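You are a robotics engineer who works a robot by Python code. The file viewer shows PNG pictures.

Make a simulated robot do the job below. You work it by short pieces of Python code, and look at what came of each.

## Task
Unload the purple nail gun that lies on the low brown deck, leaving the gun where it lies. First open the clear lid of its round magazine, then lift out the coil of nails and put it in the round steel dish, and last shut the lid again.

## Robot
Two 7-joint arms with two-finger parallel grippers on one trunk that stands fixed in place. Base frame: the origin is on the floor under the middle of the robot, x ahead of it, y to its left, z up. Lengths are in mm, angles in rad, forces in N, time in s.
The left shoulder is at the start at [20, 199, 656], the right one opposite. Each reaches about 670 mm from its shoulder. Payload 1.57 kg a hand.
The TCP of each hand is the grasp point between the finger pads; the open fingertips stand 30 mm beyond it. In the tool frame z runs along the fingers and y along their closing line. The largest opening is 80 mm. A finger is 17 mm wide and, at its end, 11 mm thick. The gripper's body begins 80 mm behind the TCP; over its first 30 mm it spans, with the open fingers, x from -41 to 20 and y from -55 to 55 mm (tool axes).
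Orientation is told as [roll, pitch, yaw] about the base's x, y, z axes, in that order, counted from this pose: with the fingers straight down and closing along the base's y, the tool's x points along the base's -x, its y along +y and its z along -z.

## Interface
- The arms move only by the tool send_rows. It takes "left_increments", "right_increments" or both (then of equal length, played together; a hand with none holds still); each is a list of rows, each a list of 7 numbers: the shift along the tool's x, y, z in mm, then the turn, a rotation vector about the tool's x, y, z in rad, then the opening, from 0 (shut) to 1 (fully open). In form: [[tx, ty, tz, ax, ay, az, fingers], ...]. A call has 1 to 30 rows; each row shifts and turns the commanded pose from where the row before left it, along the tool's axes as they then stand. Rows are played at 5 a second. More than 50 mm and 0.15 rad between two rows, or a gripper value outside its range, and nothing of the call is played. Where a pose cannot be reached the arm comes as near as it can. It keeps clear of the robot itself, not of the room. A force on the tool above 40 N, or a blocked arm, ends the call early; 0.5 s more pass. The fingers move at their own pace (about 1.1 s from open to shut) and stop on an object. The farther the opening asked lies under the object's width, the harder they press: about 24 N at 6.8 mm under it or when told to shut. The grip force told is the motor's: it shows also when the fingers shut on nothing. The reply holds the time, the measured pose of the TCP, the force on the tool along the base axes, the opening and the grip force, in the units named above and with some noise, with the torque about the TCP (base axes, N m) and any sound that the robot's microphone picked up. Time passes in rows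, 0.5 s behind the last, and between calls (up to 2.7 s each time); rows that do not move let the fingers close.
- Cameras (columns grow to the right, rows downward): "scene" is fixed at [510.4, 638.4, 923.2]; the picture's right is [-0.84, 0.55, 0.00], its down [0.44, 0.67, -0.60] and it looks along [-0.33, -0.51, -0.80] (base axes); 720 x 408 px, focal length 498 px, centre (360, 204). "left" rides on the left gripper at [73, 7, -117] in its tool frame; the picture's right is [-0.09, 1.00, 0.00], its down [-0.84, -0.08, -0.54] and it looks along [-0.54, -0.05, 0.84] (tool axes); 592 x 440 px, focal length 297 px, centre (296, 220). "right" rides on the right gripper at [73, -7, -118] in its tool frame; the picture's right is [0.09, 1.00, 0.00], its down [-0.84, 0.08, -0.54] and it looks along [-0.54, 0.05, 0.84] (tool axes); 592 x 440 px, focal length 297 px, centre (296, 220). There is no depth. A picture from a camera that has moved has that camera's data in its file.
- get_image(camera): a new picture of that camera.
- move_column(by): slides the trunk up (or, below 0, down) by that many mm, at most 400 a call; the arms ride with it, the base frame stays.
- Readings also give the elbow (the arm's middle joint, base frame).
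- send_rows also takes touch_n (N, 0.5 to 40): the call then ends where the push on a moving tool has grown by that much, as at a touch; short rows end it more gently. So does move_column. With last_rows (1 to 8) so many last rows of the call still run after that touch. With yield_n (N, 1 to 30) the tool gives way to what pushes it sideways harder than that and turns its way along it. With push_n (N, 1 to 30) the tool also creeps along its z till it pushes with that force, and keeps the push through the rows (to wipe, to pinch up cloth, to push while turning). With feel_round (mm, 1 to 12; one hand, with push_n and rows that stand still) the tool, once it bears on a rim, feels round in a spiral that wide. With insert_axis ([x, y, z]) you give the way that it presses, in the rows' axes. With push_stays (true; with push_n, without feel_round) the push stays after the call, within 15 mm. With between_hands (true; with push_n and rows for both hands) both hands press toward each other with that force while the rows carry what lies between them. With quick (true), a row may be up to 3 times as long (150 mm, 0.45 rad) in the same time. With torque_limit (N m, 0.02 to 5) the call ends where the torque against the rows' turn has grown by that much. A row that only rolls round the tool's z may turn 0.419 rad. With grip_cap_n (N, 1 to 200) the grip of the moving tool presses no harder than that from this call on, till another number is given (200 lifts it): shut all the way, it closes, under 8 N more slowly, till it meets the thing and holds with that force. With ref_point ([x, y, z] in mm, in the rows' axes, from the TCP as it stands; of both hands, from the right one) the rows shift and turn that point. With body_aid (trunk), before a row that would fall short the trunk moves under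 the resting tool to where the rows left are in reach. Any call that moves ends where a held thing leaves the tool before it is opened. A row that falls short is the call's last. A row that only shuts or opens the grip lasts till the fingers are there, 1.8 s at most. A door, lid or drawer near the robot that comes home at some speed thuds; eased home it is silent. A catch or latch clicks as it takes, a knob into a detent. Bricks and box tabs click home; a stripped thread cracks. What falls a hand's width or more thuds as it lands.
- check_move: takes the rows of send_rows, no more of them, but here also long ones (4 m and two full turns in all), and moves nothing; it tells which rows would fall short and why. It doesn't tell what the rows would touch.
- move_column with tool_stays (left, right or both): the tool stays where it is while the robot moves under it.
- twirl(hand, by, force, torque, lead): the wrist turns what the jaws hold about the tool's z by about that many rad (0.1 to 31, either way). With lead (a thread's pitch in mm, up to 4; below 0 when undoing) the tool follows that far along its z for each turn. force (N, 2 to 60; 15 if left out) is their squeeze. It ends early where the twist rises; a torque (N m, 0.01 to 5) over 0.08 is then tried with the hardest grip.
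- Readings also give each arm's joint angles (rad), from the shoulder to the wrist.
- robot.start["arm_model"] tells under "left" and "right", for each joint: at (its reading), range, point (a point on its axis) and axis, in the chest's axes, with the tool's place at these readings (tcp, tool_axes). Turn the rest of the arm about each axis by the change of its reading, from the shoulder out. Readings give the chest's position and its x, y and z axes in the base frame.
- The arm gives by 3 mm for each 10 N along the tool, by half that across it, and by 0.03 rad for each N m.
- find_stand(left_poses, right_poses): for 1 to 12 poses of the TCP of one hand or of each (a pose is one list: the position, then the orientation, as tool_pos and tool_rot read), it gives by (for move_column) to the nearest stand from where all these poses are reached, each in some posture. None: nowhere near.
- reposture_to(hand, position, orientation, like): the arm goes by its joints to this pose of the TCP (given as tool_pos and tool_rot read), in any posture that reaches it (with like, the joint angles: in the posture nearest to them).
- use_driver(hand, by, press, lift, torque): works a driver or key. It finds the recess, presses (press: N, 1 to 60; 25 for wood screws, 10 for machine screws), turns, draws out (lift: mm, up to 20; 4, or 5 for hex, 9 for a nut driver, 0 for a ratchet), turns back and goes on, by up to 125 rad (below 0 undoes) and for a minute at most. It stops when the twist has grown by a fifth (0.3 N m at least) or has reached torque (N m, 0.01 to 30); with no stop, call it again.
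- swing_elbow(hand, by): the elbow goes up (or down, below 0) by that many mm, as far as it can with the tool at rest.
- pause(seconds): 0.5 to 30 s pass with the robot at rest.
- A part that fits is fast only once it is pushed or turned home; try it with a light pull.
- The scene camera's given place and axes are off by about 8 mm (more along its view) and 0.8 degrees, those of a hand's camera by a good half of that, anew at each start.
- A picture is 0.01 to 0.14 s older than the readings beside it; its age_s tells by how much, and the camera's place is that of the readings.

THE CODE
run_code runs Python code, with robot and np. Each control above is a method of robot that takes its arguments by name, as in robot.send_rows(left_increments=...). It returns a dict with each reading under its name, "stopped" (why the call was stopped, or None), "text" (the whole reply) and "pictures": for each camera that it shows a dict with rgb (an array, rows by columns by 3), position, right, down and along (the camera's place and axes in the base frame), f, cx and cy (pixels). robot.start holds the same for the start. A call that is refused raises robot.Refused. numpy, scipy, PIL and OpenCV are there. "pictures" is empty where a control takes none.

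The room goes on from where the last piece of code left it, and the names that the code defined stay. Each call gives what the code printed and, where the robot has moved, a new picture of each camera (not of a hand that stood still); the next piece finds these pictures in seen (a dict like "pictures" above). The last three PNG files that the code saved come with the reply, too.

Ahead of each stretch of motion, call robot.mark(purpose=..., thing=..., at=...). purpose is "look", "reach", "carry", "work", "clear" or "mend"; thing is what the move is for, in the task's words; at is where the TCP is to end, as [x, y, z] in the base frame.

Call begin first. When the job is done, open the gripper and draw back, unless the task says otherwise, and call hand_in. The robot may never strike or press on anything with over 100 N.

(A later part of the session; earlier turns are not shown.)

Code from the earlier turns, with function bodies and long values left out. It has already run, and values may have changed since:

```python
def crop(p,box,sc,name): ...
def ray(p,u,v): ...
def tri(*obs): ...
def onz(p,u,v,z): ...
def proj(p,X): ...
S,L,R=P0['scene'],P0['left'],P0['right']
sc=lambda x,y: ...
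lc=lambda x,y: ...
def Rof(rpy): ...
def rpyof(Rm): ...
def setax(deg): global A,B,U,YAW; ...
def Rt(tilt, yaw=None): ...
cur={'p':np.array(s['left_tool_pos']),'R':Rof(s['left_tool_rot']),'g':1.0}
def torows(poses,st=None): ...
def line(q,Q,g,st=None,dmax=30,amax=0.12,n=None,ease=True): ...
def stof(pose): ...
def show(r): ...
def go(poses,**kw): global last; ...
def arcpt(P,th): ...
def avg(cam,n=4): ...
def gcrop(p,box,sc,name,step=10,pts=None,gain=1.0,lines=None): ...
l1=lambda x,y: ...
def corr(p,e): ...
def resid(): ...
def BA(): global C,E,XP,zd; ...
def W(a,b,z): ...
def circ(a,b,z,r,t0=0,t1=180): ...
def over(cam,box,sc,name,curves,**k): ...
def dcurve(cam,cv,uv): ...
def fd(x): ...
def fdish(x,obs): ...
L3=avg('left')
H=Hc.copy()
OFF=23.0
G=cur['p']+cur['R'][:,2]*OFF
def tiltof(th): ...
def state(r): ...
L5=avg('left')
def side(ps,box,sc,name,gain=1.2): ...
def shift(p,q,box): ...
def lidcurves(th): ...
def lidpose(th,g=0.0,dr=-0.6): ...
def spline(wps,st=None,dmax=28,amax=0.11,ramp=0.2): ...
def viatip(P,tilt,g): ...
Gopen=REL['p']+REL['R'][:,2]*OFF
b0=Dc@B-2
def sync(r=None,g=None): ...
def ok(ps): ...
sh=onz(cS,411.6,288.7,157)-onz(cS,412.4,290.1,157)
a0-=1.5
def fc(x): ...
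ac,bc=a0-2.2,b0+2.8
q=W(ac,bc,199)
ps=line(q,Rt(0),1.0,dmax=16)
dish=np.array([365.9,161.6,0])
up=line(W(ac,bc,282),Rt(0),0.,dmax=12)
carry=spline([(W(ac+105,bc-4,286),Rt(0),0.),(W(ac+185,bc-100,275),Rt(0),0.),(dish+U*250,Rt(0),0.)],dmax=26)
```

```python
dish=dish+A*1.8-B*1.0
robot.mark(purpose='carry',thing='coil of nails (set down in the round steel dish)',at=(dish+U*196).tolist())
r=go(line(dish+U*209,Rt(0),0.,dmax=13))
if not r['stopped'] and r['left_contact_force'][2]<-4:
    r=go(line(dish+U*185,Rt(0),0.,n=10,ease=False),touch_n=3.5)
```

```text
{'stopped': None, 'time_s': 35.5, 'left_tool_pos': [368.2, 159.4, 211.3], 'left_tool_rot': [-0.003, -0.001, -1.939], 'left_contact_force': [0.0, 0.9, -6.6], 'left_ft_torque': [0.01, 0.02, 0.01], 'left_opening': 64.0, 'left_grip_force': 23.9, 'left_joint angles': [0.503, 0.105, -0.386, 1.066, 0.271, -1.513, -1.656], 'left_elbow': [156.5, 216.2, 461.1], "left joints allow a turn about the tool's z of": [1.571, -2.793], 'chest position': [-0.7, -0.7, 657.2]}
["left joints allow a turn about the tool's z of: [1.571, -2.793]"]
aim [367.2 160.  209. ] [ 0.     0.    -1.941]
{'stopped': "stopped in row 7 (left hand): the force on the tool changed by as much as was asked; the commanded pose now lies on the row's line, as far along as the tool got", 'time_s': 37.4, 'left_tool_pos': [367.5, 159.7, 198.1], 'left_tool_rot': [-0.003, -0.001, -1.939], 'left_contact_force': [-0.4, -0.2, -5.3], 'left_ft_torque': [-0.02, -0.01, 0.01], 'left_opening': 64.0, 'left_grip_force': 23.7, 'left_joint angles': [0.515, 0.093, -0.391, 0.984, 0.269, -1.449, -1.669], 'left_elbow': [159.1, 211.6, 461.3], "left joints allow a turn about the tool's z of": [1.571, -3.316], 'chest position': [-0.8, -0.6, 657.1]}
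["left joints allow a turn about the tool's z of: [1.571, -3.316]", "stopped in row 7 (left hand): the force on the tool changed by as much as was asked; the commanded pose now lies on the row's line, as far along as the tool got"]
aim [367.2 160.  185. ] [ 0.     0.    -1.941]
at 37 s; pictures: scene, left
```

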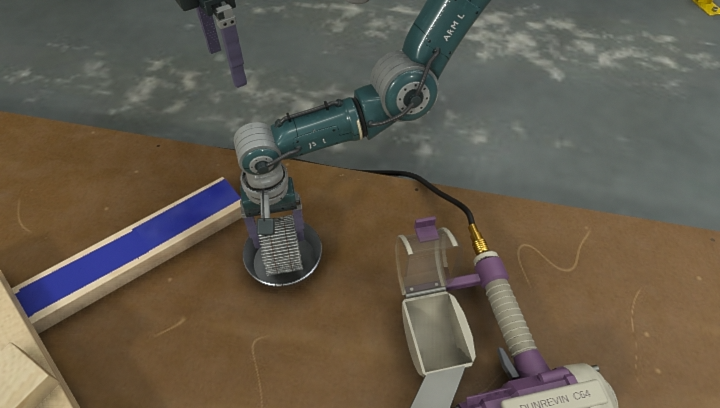

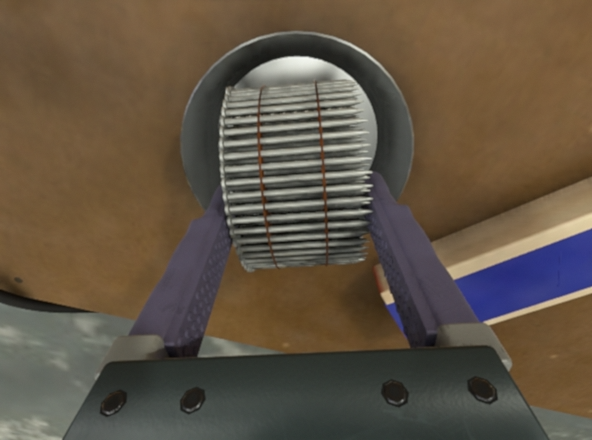

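```python
robot.mark(purpose='clear',thing='coil of nails',at=(cur['p']+U*60).tolist())
r=go([(cur['p']-U*1.0,cur['R'],0.),(cur['p']-U*1.0,cur['R'],1.0)])
sync(r,1.0)
H0,G0=H.copy(),G.copy();H=H0+sh-U*0.5;G=G0+sh-B*0.3
def tiltof(th): return th if th<10 else 10+(th-10)*45/80
def lidpose(th,g=0.0):
    Q=Rt(tiltof(th));return (arcpt(G,th)-Q[:,2]*OFF,Q,g)
gp=lidpose(90,0.62);print(arcpt(G,90),Gopen)
Gp=arcpt(G,90);zt=gp[1][:,2]
w=[(cur['p']+U*58,Rt(0),1.0),viatip(W(205,305,285),22,.8),viatip(Gp-zt*48+A*40+U*3,50,.62),viatip(Gp-zt*28,55,.62)]
ps=spline(w,dmax=26,amax=0.09);ps2=line(*gp,st=stof(ps[-1]),dmax=9)
ok(ps+ps2)
print([np.round([(p+Q[:,2]*30)@A,(p+Q[:,2]*30)@B,(p+Q[:,2]*30)[2],g*80]).tolist() for p,Q,g in ps+ps2])
```

```text
{'stopped': None, 'time_s': 39.0, 'left_tool_pos': [367.0, 159.8, 196.7], 'left_tool_rot': [-0.003, -0.001, -1.939], 'left_contact_force': [0.9, 0.1, -0.2], 'left_ft_torque': [0.0, 0.0, 0.05], 'left_opening': 79.8, 'left_grip_force': 0.0, 'left_joint angles': [0.515, 0.091, -0.393, 0.981, 0.269, -1.443, -1.667], 'left_elbow': [159.1, 211.6, 461.3], "left joints allow a turn about the tool's z of": [1.571, -3.316], 'chest position': [-0.3, 0.3, 656.3]}
["left joints allow a turn about the tool's z of: [1.571, -3.316]"]
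aim [367.5 159.7 197.1] [-0.003 -0.001 -1.939]
[190.1041649  332.14878364 290.42591565] [189.85015242 334.35166435 288.977739  ]
22 every row is in reach
[[284.0, 282.0, 171.0, 80.0], [284.0, 282.0, 183.0, 80.0], [284.0, 282.0, 201.0, 80.0], [284.0, 282.0, 222.0, 80.0], [279.0, 283.0, 238.0, 79.0], [263.0, 289.0, 251.0, 75.0], [241.0, 296.0, 263.0, 71.0], [218.0, 303.0, 273.0, 66.0], [198.0, 310.0, 282.0, 63.0], [180.0, 316.0, 290.0, 60.0], [162.0, 322.0, 298.0, 56.0], [143.0, 328.0, 306.0, 53.0], [124.0, 335.0, 312.0, 51.0], [105.0, 342.0, 316.0, 50.0], [85.0, 349.0, 315.0, 50.0], [69.0, 356.0, 309.0, 50.0], [60.0, 360.0, 304.0, 50.0], [57.0, 361.0, 302.0, 50.0], [57.0, 366.0, 299.0, 50.0], [57.0, 373.0, 294.0, 50.0], [57.0, 380.0, 289.0, 50.0], [57.0, 384.0, 286.0, 50.0]]
at 39 s; pictures: scene, left
```

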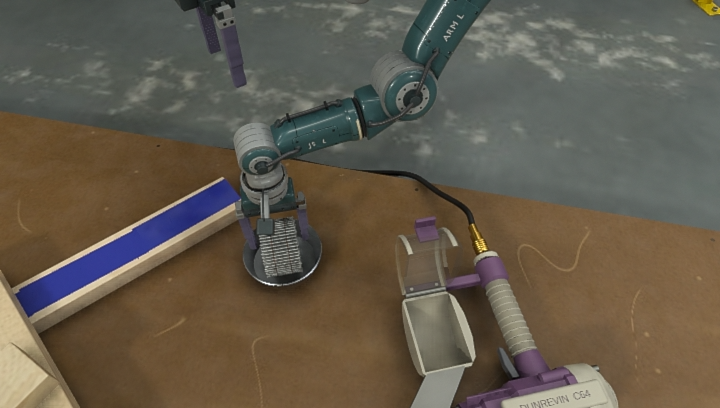

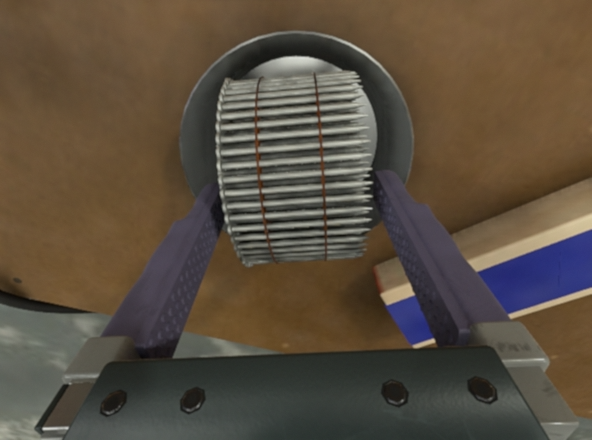

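```python
robot.mark(purpose='reach',thing='tab of the clear magazine lid',at=gp[0].tolist())
r=go(ps)
L11=avg('left');c11=corr(L11,E[1])
def tabc_(th):
    top=[XP[n]+sh for n in('t1','t2','t4','t3','t1')]
    return [[arcpt(P,th) for P in c] for c in (top,[top[0],top[0]-U*6,top[1]-U*6,top[1]])]
over(c11,(220,90,390,260),5,'a.png',tabc_(90),gain=1.3)
over(corr(L5,E[1]),(220,90,390,260),5,'b.png',tabc_(90),gain=1.3)
```

```text
{'stopped': None, 'time_s': 42.9, 'left_tool_pos': [176.2, 294.5, 321.3], 'left_tool_rot': [0.011, 0.956, -1.928], 'left_contact_force': [-0.3, -0.6, 0.2], 'left_ft_torque': [-0.01, 0.03, -0.01], 'left_opening': 50.0, 'left_grip_force': 0.1, 'left_joint angles': [1.232, 0.431, -2.506, 2.267, 0.824, -2.014, 0.333], 'left_elbow': [226.5, 286.0, 561.3], "left joints allow a turn about the tool's z of": [3.316, -2.618], 'chest position': [-0.0, 0.5, 656.4]}
["left joints allow a turn about the tool's z of: [3.316, -2.618]"]
aim [175.  293.2 319.7] [ 0.     0.96  -1.941]
at 43 s; pictures: scene, left, a.png, b.png
```

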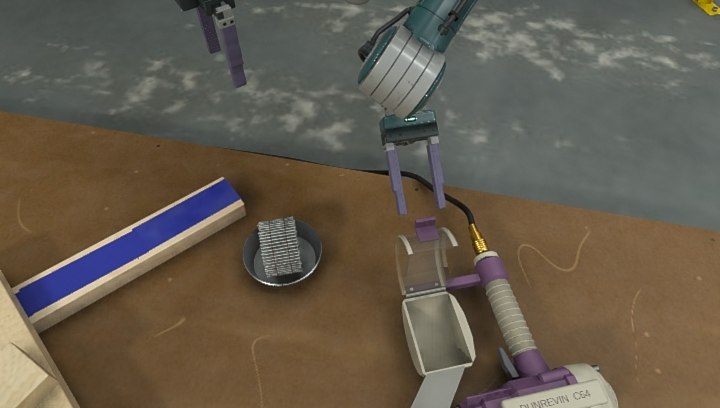

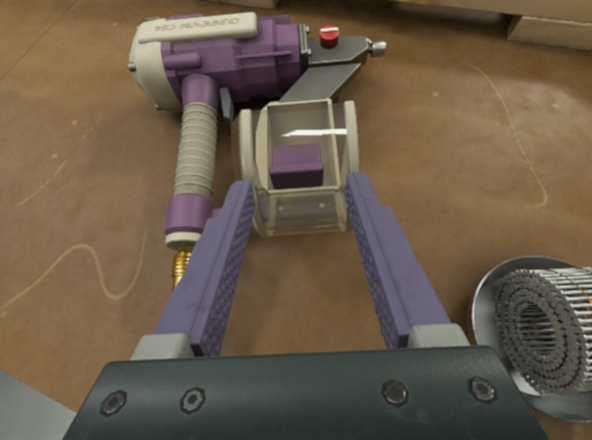

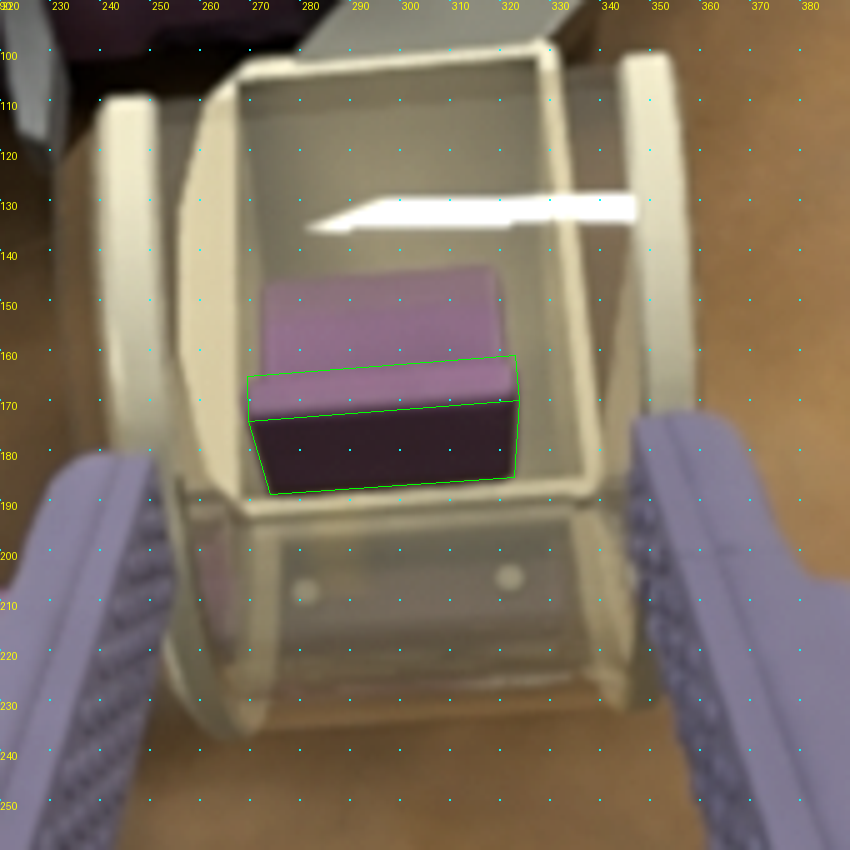

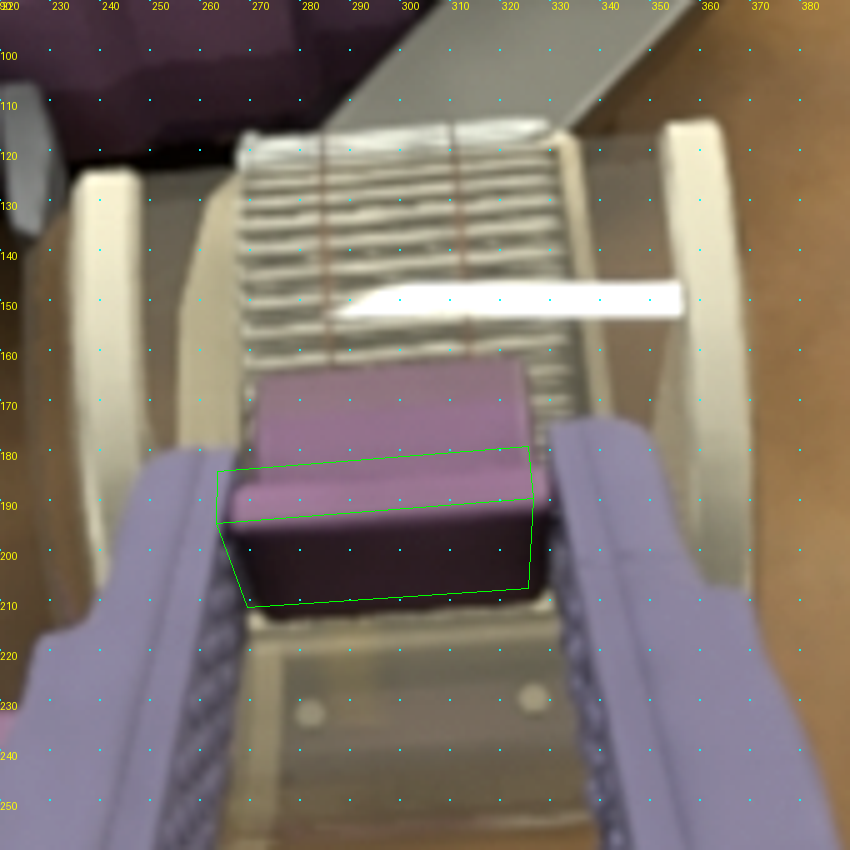

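```python
G=G-A*0.6;gp=lidpose(90,0.62)
ps2=line(*gp,dmax=9)
arc=[lidpose(t) for t in np.linspace(90,0,25)[1:]]
if ok(ps2+arc):
    robot.mark(purpose='reach',thing='tab of the clear magazine lid',at=gp[0].tolist())
    r=go(ps2)
    if not r['stopped'] and np.linalg.norm(np.array(r['left_tool_pos'])-gp[0])<3.5:
        r=go([lidpose(90,0.)],grip_cap_n=14);state(r)
```

```text
28 every row is in reach
{'stopped': None, 'time_s': 44.2, 'left_tool_pos': [183.6, 314.1, 303.8], 'left_tool_rot': [0.009, 0.956, -1.928], 'left_contact_force': [0.3, -0.1, 0.2], 'left_ft_torque': [0.03, 0.0, -0.03], 'left_opening': 50.0, 'left_grip_force': 0.0, 'left_joint angles': [1.232, 0.496, -2.562, 2.192, 0.719, -1.927, 0.258], 'left_elbow': [219.7, 302.7, 564.6], "left joints allow a turn about the tool's z of": [3.142, -2.793], 'chest position': [-0.1, 0.6, 656.5]}
["left joints allow a turn about the tool's z of: [3.142, -2.793]"]
aim [182.7 314.8 303.6] [ 0.     0.96  -1.941]
{'stopped': None, 'time_s': 46.0, 'left_tool_pos': [182.7, 314.6, 302.7], 'left_tool_rot': [0.002, 0.958, -1.935], 'left_contact_force': [-1.4, 1.2, 1.1], 'left_mean force': [-0.85, 0.4, 0.06], 'left_ft_torque': [0.0, -0.03, 0.07], 'left_opening': 32.0, 'left_grip_force': 14.0, 'left_joint angles': [1.23, 0.494, -2.559, 2.19, 0.723, -1.927, 0.255], 'left_elbow': [216.4, 298.9, 560.8], "left joints allow a turn about the tool's z of": [3.142, -2.793], 'chest position': [-1.1, 0.4, 656.3]}
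["left joints allow a turn about the tool's z of: [3.142, -2.793]"]
aim [182.7 314.8 303.6] [ 0.     0.96  -1.941]
theta 90.2 radius 135.5 (136.3) Fa -0.9 Frad 0.0 Ftan -0.1
at 46 s; pictures: scene, left
```

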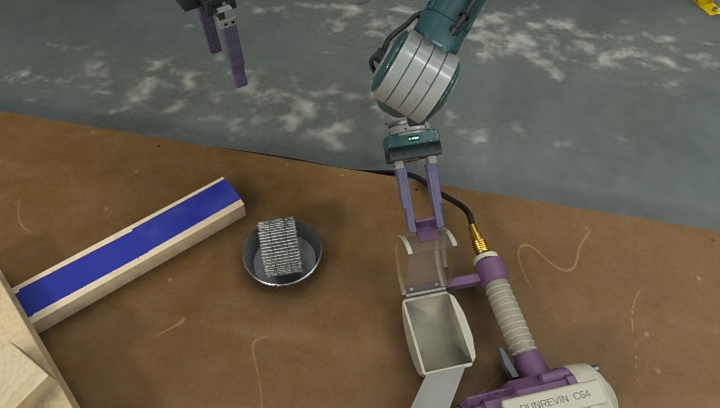

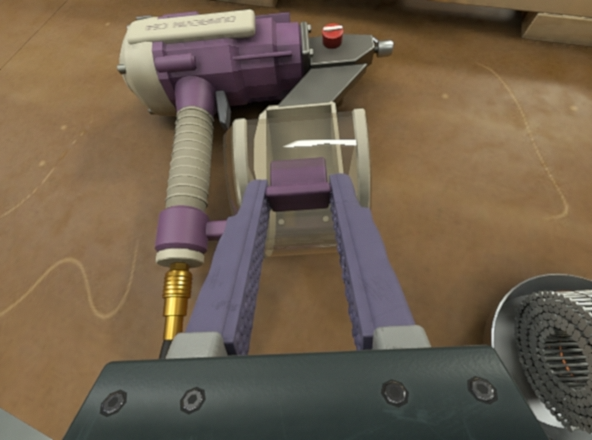

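```python
n=28;t=(np.arange(n)+.5)/n;w=np.minimum(1,np.minimum(t,1-t)/0.1);ths=90-82*np.cumsum(w)/w.sum()
arc=[lidpose(x) for x in ths]
if ok(arc):
    robot.mark(purpose='work',thing='clear magazine lid (shut it)',at=lidpose(0)[0].tolist())
    r=go(arc);th=state(r)
```

```text
28 every row is in reach
{'stopped': None, 'time_s': 51.9, 'left_tool_pos': [250.0, 487.4, 251.9], 'left_tool_rot': [0.0, 0.142, -1.939], 'left_contact_force': [-3.4, 1.9, 0.6], 'left_ft_torque': [-0.02, -0.01, -0.01], 'left_opening': 32.0, 'left_grip_force': 13.7, 'left_joint angles': [1.29, 1.333, -2.15, 1.34, 1.531, -0.681, -1.829], 'left_elbow': [87.5, 426.8, 618.9], "left joints allow a turn about the tool's z of": [1.047, -4.712], 'chest position': [-0.7, 1.6, 657.0]}
["left joints allow a turn about the tool's z of: [1.047, -4.712]"]
aim [249.1 485.9 251.5] [ 0.     0.14  -1.941]
theta 7.8 radius 138.0 (136.3) Fa -3.9 Frad 0.8 Ftan 0.3
at 52 s; pictures: scene, left
```

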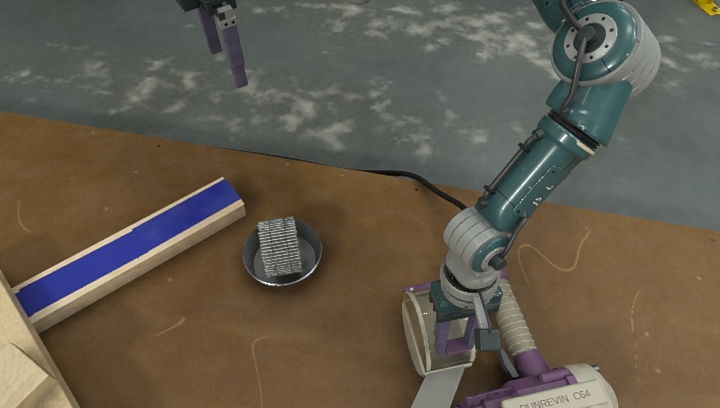

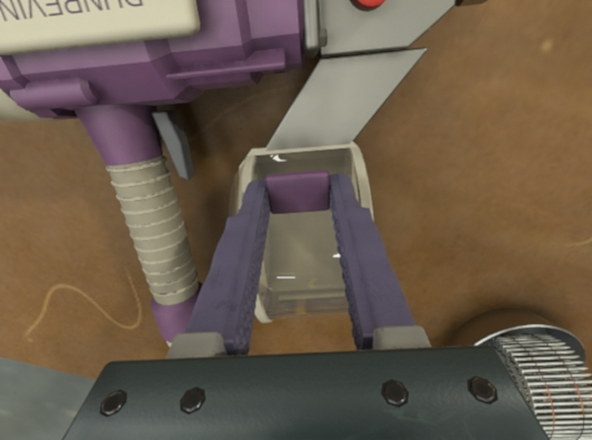

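```python
G=G-A*0.6
def tiltof(th): return max(0,th) if th<10 else 10+(th-10)*45/80
arc=[lidpose(x) for x in (6.5,5,3.6,2.4,1.4,0.6,0,-0.5,-1,-1.5,-2)]
robot.mark(purpose='work',thing='clear magazine lid (press it home)',at=lidpose(0)[0].tolist())
r=go(arc,touch_n=11);th=state(r)
L12=avg('left');side([L3,L12],(220,110,390,330),5,'a.png')
```

```text
{'stopped': "stopped in row 6 (left hand): the force on the tool changed by as much as was asked; the commanded pose now lies on the row's line, as far along as the tool got", 'time_s': 53.6, 'left_tool_pos': [251.3, 495.1, 237.4], 'left_tool_rot': [0.001, 0.041, -1.939], 'left_contact_force': [-0.6, 1.3, -2.3], 'left_ft_torque': [0.06, 0.0, 0.06], 'left_opening': 32.0, 'left_grip_force': 13.7, 'left_joint angles': [1.141, 1.223, -2.061, 1.049, 1.927, -0.709, -2.22], 'left_elbow': [107.4, 414.5, 606.0], "left joints allow a turn about the tool's z of": [0.698, -5.411], 'chest position': [-0.3, 1.2, 657.0]}
["left joints allow a turn about the tool's z of: [0.698, -5.411]", 'heard: click', "stopped in row 6 (left hand): the force on the tool changed by as much as was asked; the commanded pose now lies on the row's line, as far along as the tool got"]
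aim [253.2 498.1 230. ] [ 0.     0.    -1.941]
theta 1.3 radius 136.6 (136.3) Fa -1.0 Frad 0.1 Ftan -2.5
at 54 s; pictures: scene, left, a.png
```

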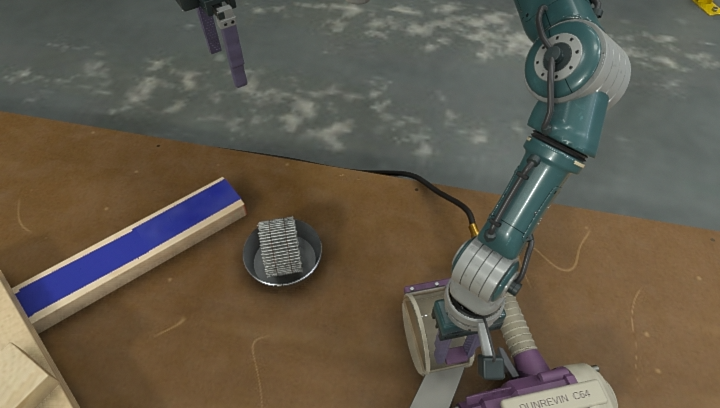

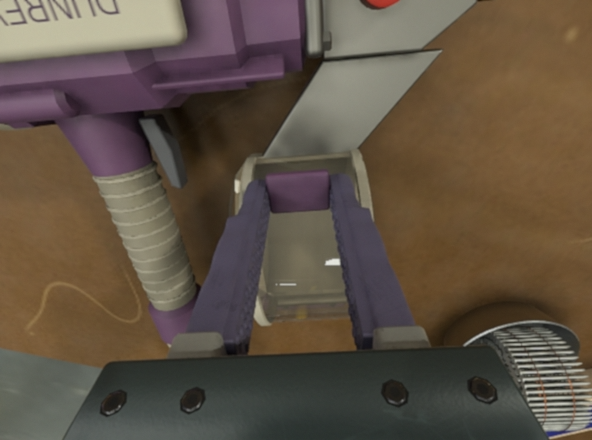

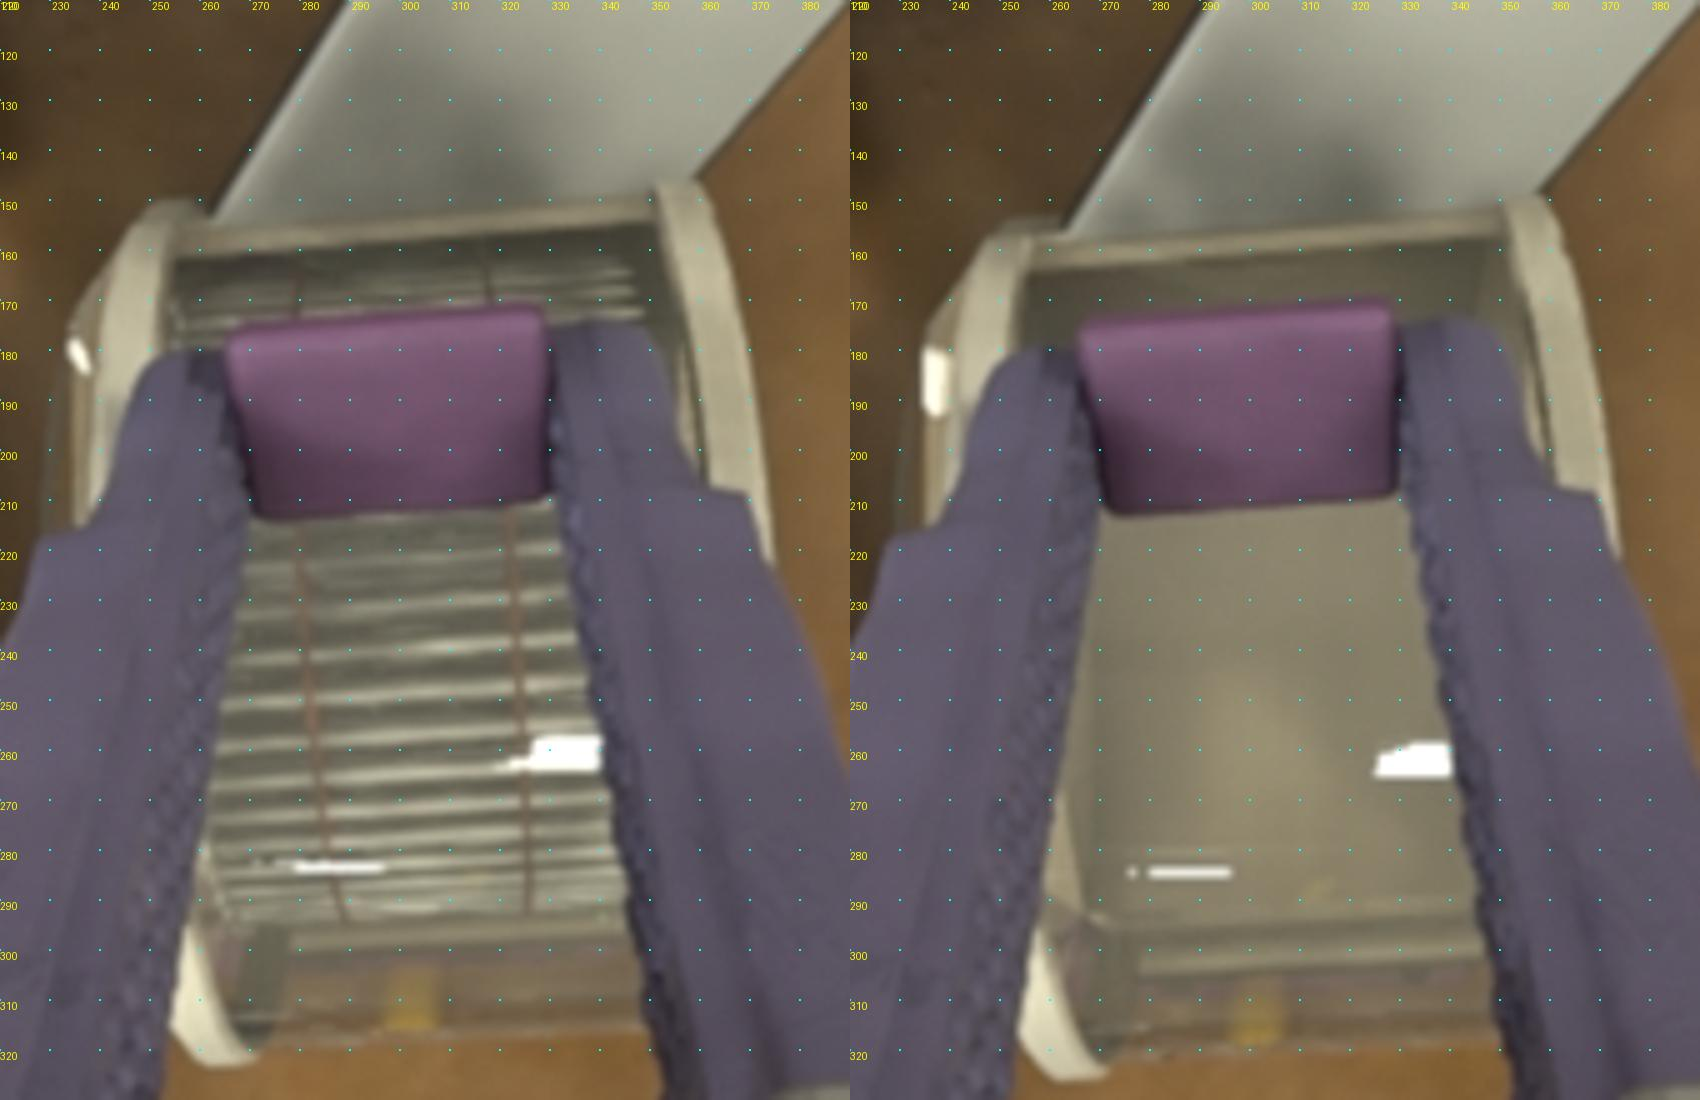

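```python
tn=-(np.cross(A,(G-H)));tn/=np.linalg.norm(tn)
robot.mark(purpose='work',thing='clear magazine lid (press it home)',at=(cur['p']+tn*3).tolist())
r=go(line(cur['p']+tn*3,Rt(1.0),0.,n=3,ease=False));th=state(r)
```

```text
{'stopped': None, 'time_s': 54.5, 'left_tool_pos': [251.8, 498.0, 236.1], 'left_tool_rot': [0.001, 0.005, -1.94], 'left_contact_force': [-2.3, 2.0, 3.5], 'left_ft_torque': [0.04, -0.08, 0.05], 'left_opening': 32.0, 'left_grip_force': 14.9, 'left_joint angles': [1.105, 1.197, -2.021, 0.965, 2.018, -0.761, -2.323], 'left_elbow': [113.6, 413.7, 595.8], "left joints allow a turn about the tool's z of": [0.698, -5.411], 'chest position': [-0.4, 1.2, 657.0]}
["left joints allow a turn about the tool's z of: [0.698, -5.411]"]
aim [251.7 496.1 234.6] [ 0.     0.017 -1.941]
theta 0.5 radius 138.0 (136.3) Fa -2.9 Frad 2.2 Ftan 2.9
at 54 s; pictures: scene
```

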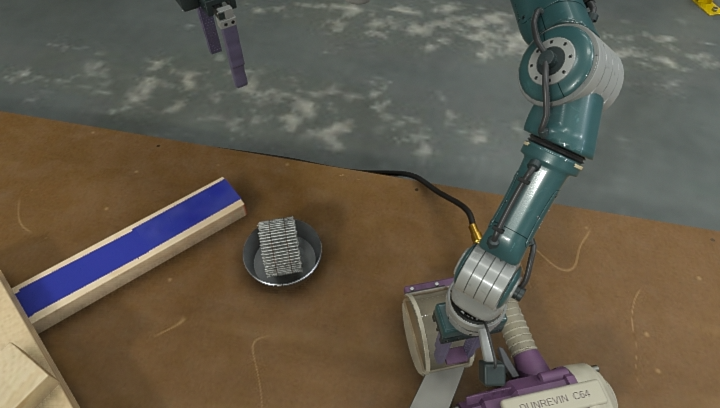

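```python
q=np.array([254.8,496.2,350.])+sh
robot.mark(purpose='clear',thing='clear magazine lid',at=q.tolist())
r=go([(cur['p'],cur['R'],0.58)],grip_cap_n=200)
ps=line(q,Rt(0),1.0,dmax=22);ps=[(p,Q,0.58 if i<1 else 1.0) for i,(p,Q,g) in enumerate(ps)]
if ok(ps): r=go(ps)
L13=avg('left');S13=avg('scene');c13=corr(L13,E[1])
side([S,S13],(390,275,500,395),7,'a.png')
print('gun',shift(S,S13,(540,375,630,408)),'screw',shift(S,S13,(400,283,425,300)),'feed',shift(S,S13,(410,380,465,408)),'tab',shift(S,S13,(443,346,468,368)),'dish',shift(S,S13,(240,235,254,275)),shift(S,S13,(312,228,326,270)))
over(c13,(230,80,370,240),6,'b.png',tabc_(0),gain=1.2)
side([S,S13],(225,200,340,300),6,'c.png')
```

```text
{'stopped': None, 'time_s': 55.5, 'left_tool_pos': [253.9, 495.9, 235.3], 'left_tool_rot': [0.001, -0.001, -1.94], 'left_contact_force': [0.7, -0.6, -0.8], 'left_mean force': [-1.17, 0.34, 1.28], 'left_ft_torque': [-0.02, -0.01, 0.01], 'left_opening': 45.8, 'left_grip_force': 0.0, 'left_joint angles': [1.098, 1.189, -2.014, 0.949, 2.032, -0.766, -2.337], 'left_elbow': [114.1, 410.8, 598.0], "left joints allow a turn about the tool's z of": [0.698, -5.411], 'chest position': [-0.2, -0.7, 656.3]}
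["left joints allow a turn about the tool's z of: [0.698, -5.411]"]
aim [251.7 496.1 234.6] [ 0.     0.017 -1.941]
7 every row is in reach
{'stopped': None, 'time_s': 57.5, 'left_tool_pos': [258.1, 494.3, 347.8], 'left_tool_rot': [-0.001, -0.016, -1.941], 'left_contact_force': [0.7, 0.2, -0.5], 'left_ft_torque': [0.01, -0.01, -0.06], 'left_opening': 80.1, 'left_grip_force': 0.1, 'left_joint angles': [1.47, 1.491, -1.892, 1.333, 1.681, -1.168, -2.122], 'left_elbow': [64.2, 436.1, 645.5], "left joints allow a turn about the tool's z of": [0.873, -5.061], 'chest position': [0.1, -1.0, 656.4]}
["left joints allow a turn about the tool's z of: [0.873, -5.061]"]
aim [254.4 493.4 350. ] [ 0.     0.    -1.941]
Traceback (most recent call last):
  File "code37", line 9, in <module>
    print('gun',shift(S,S13,(540,375,630,408)),'screw',shift(S,S13,(400,283,425,300)),'feed',shift(S,S13,(410,380,465,408)),'tab',shift(S,S13,(443,346,468,368)),'dish',shift(S,S13,(240,235,254,275)),shift(S,S13,(312,228,326,270)))
                                                                                                                                                                        ~~~~~^^^^^^^^^^^^^^^^^^^^^^^^^
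  File "code20", line 12, in shift
    w=np.eye(2,3,dtype=np.float32);c,w=cv2.findTransformECC(a,b,w,cv2.MOTION_TRANSLATION);return np.round(w[:,2],2)
                                       ~~~~~~~~~~~~~~~~~~~~^^^^^^^^^^^^^^^^^^^^^^^^^^^^^^
cv2.error: OpenCV(4.12.0) /io/opencv/modules/video/src/ecc.cpp:589: error: (-7:Iterations do not converge) The algorithm stopped before its convergence. The correlation is going to be minimized. Images may be uncorrelated or non-overlapped in function 'findTransformECC'
at 58 s; pictures: scene, left, a.png
```

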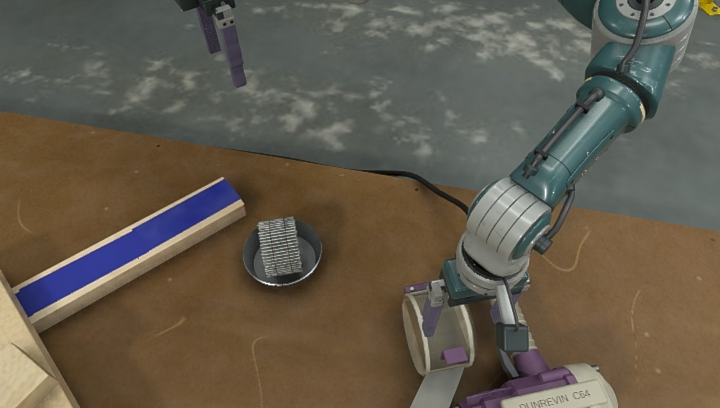

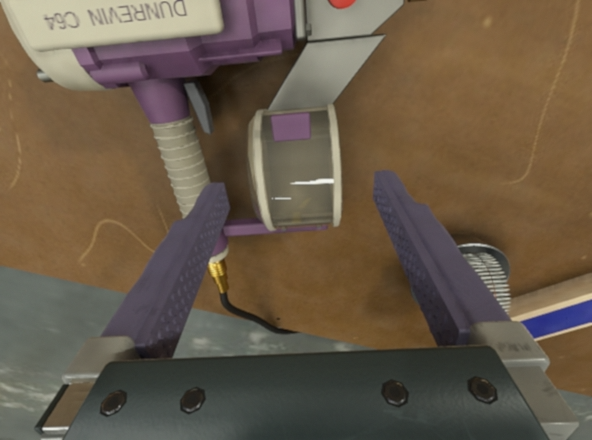

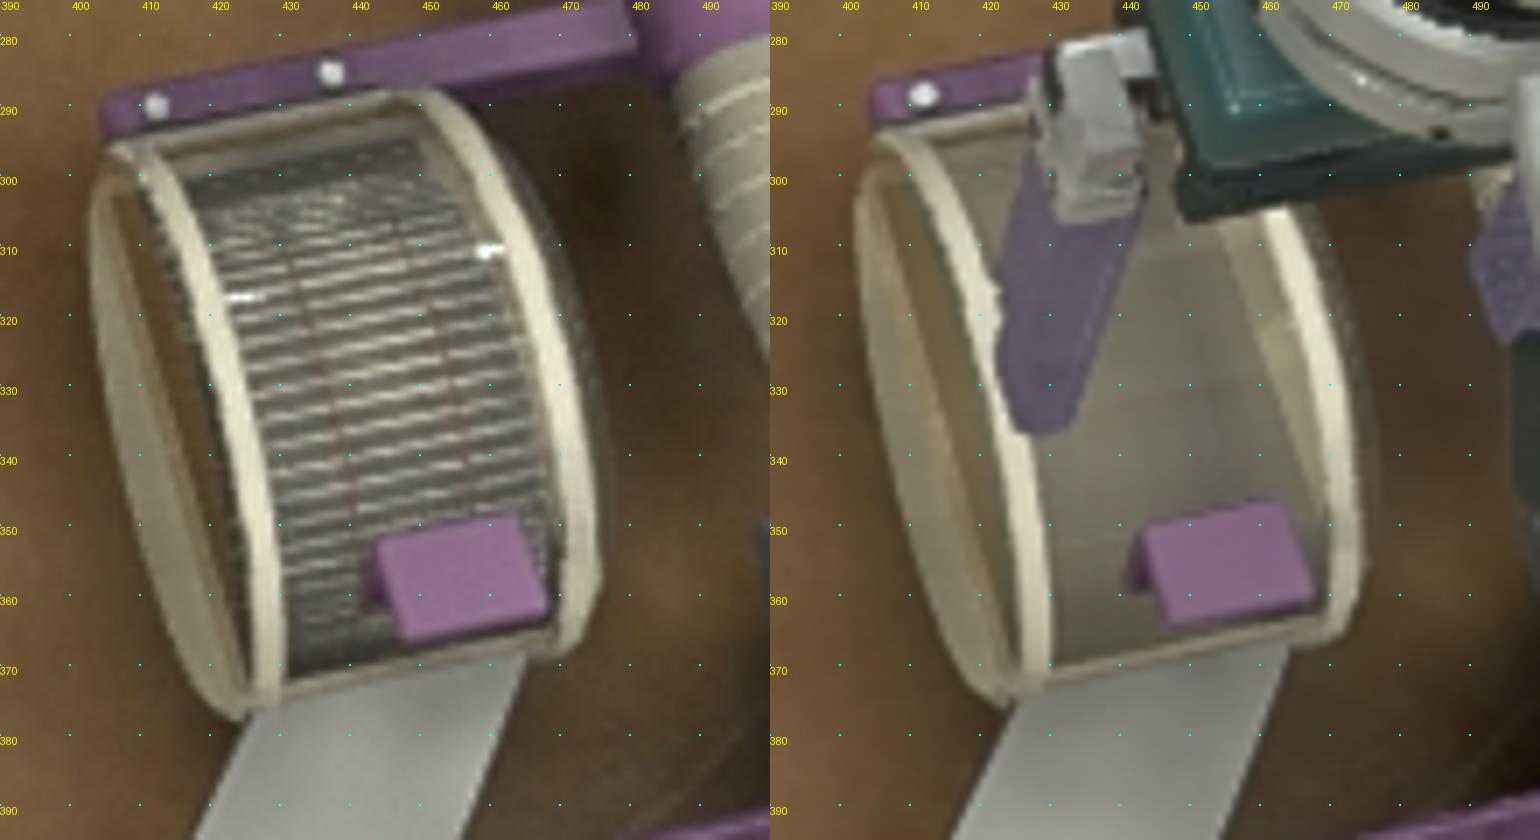

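```python
print('gun',shift(S,S13,(540,375,630,408)))
over(c13,(230,80,370,240),5,'b.png',tabc_(0),gain=1.2)
side([S,S13],(225,200,340,300),6,'c.png')
```

```text
gun [-0.89 -1.87]
at 58 s; pictures: b.png, c.png
```

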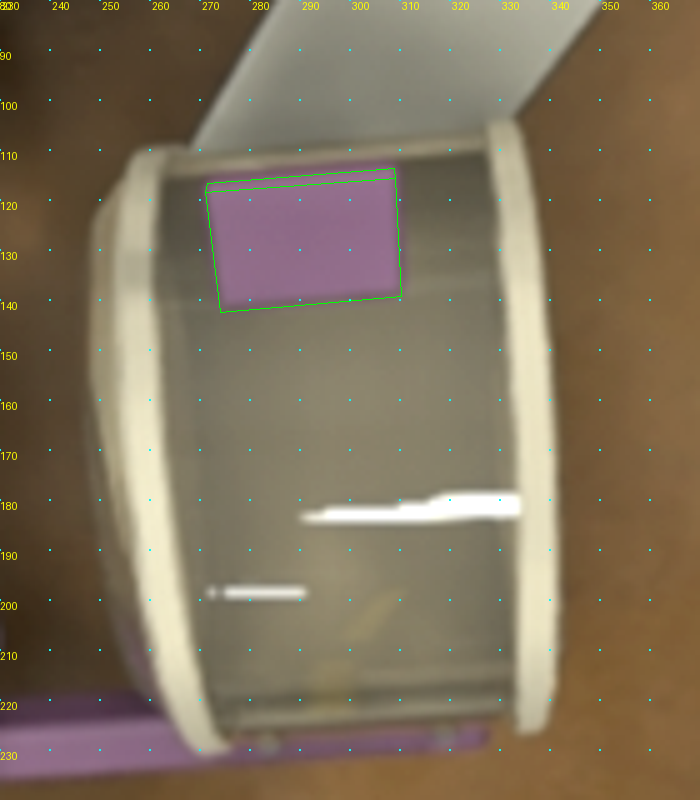

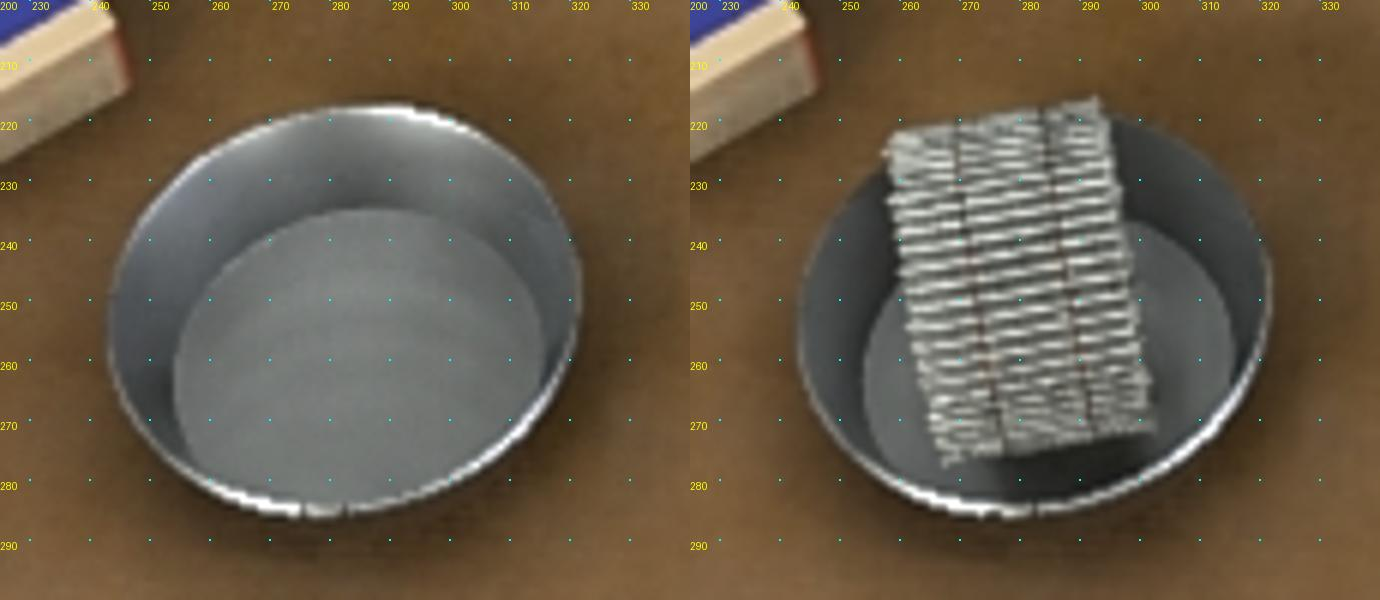

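Request:
hand_in()

```text
Handed in.
```

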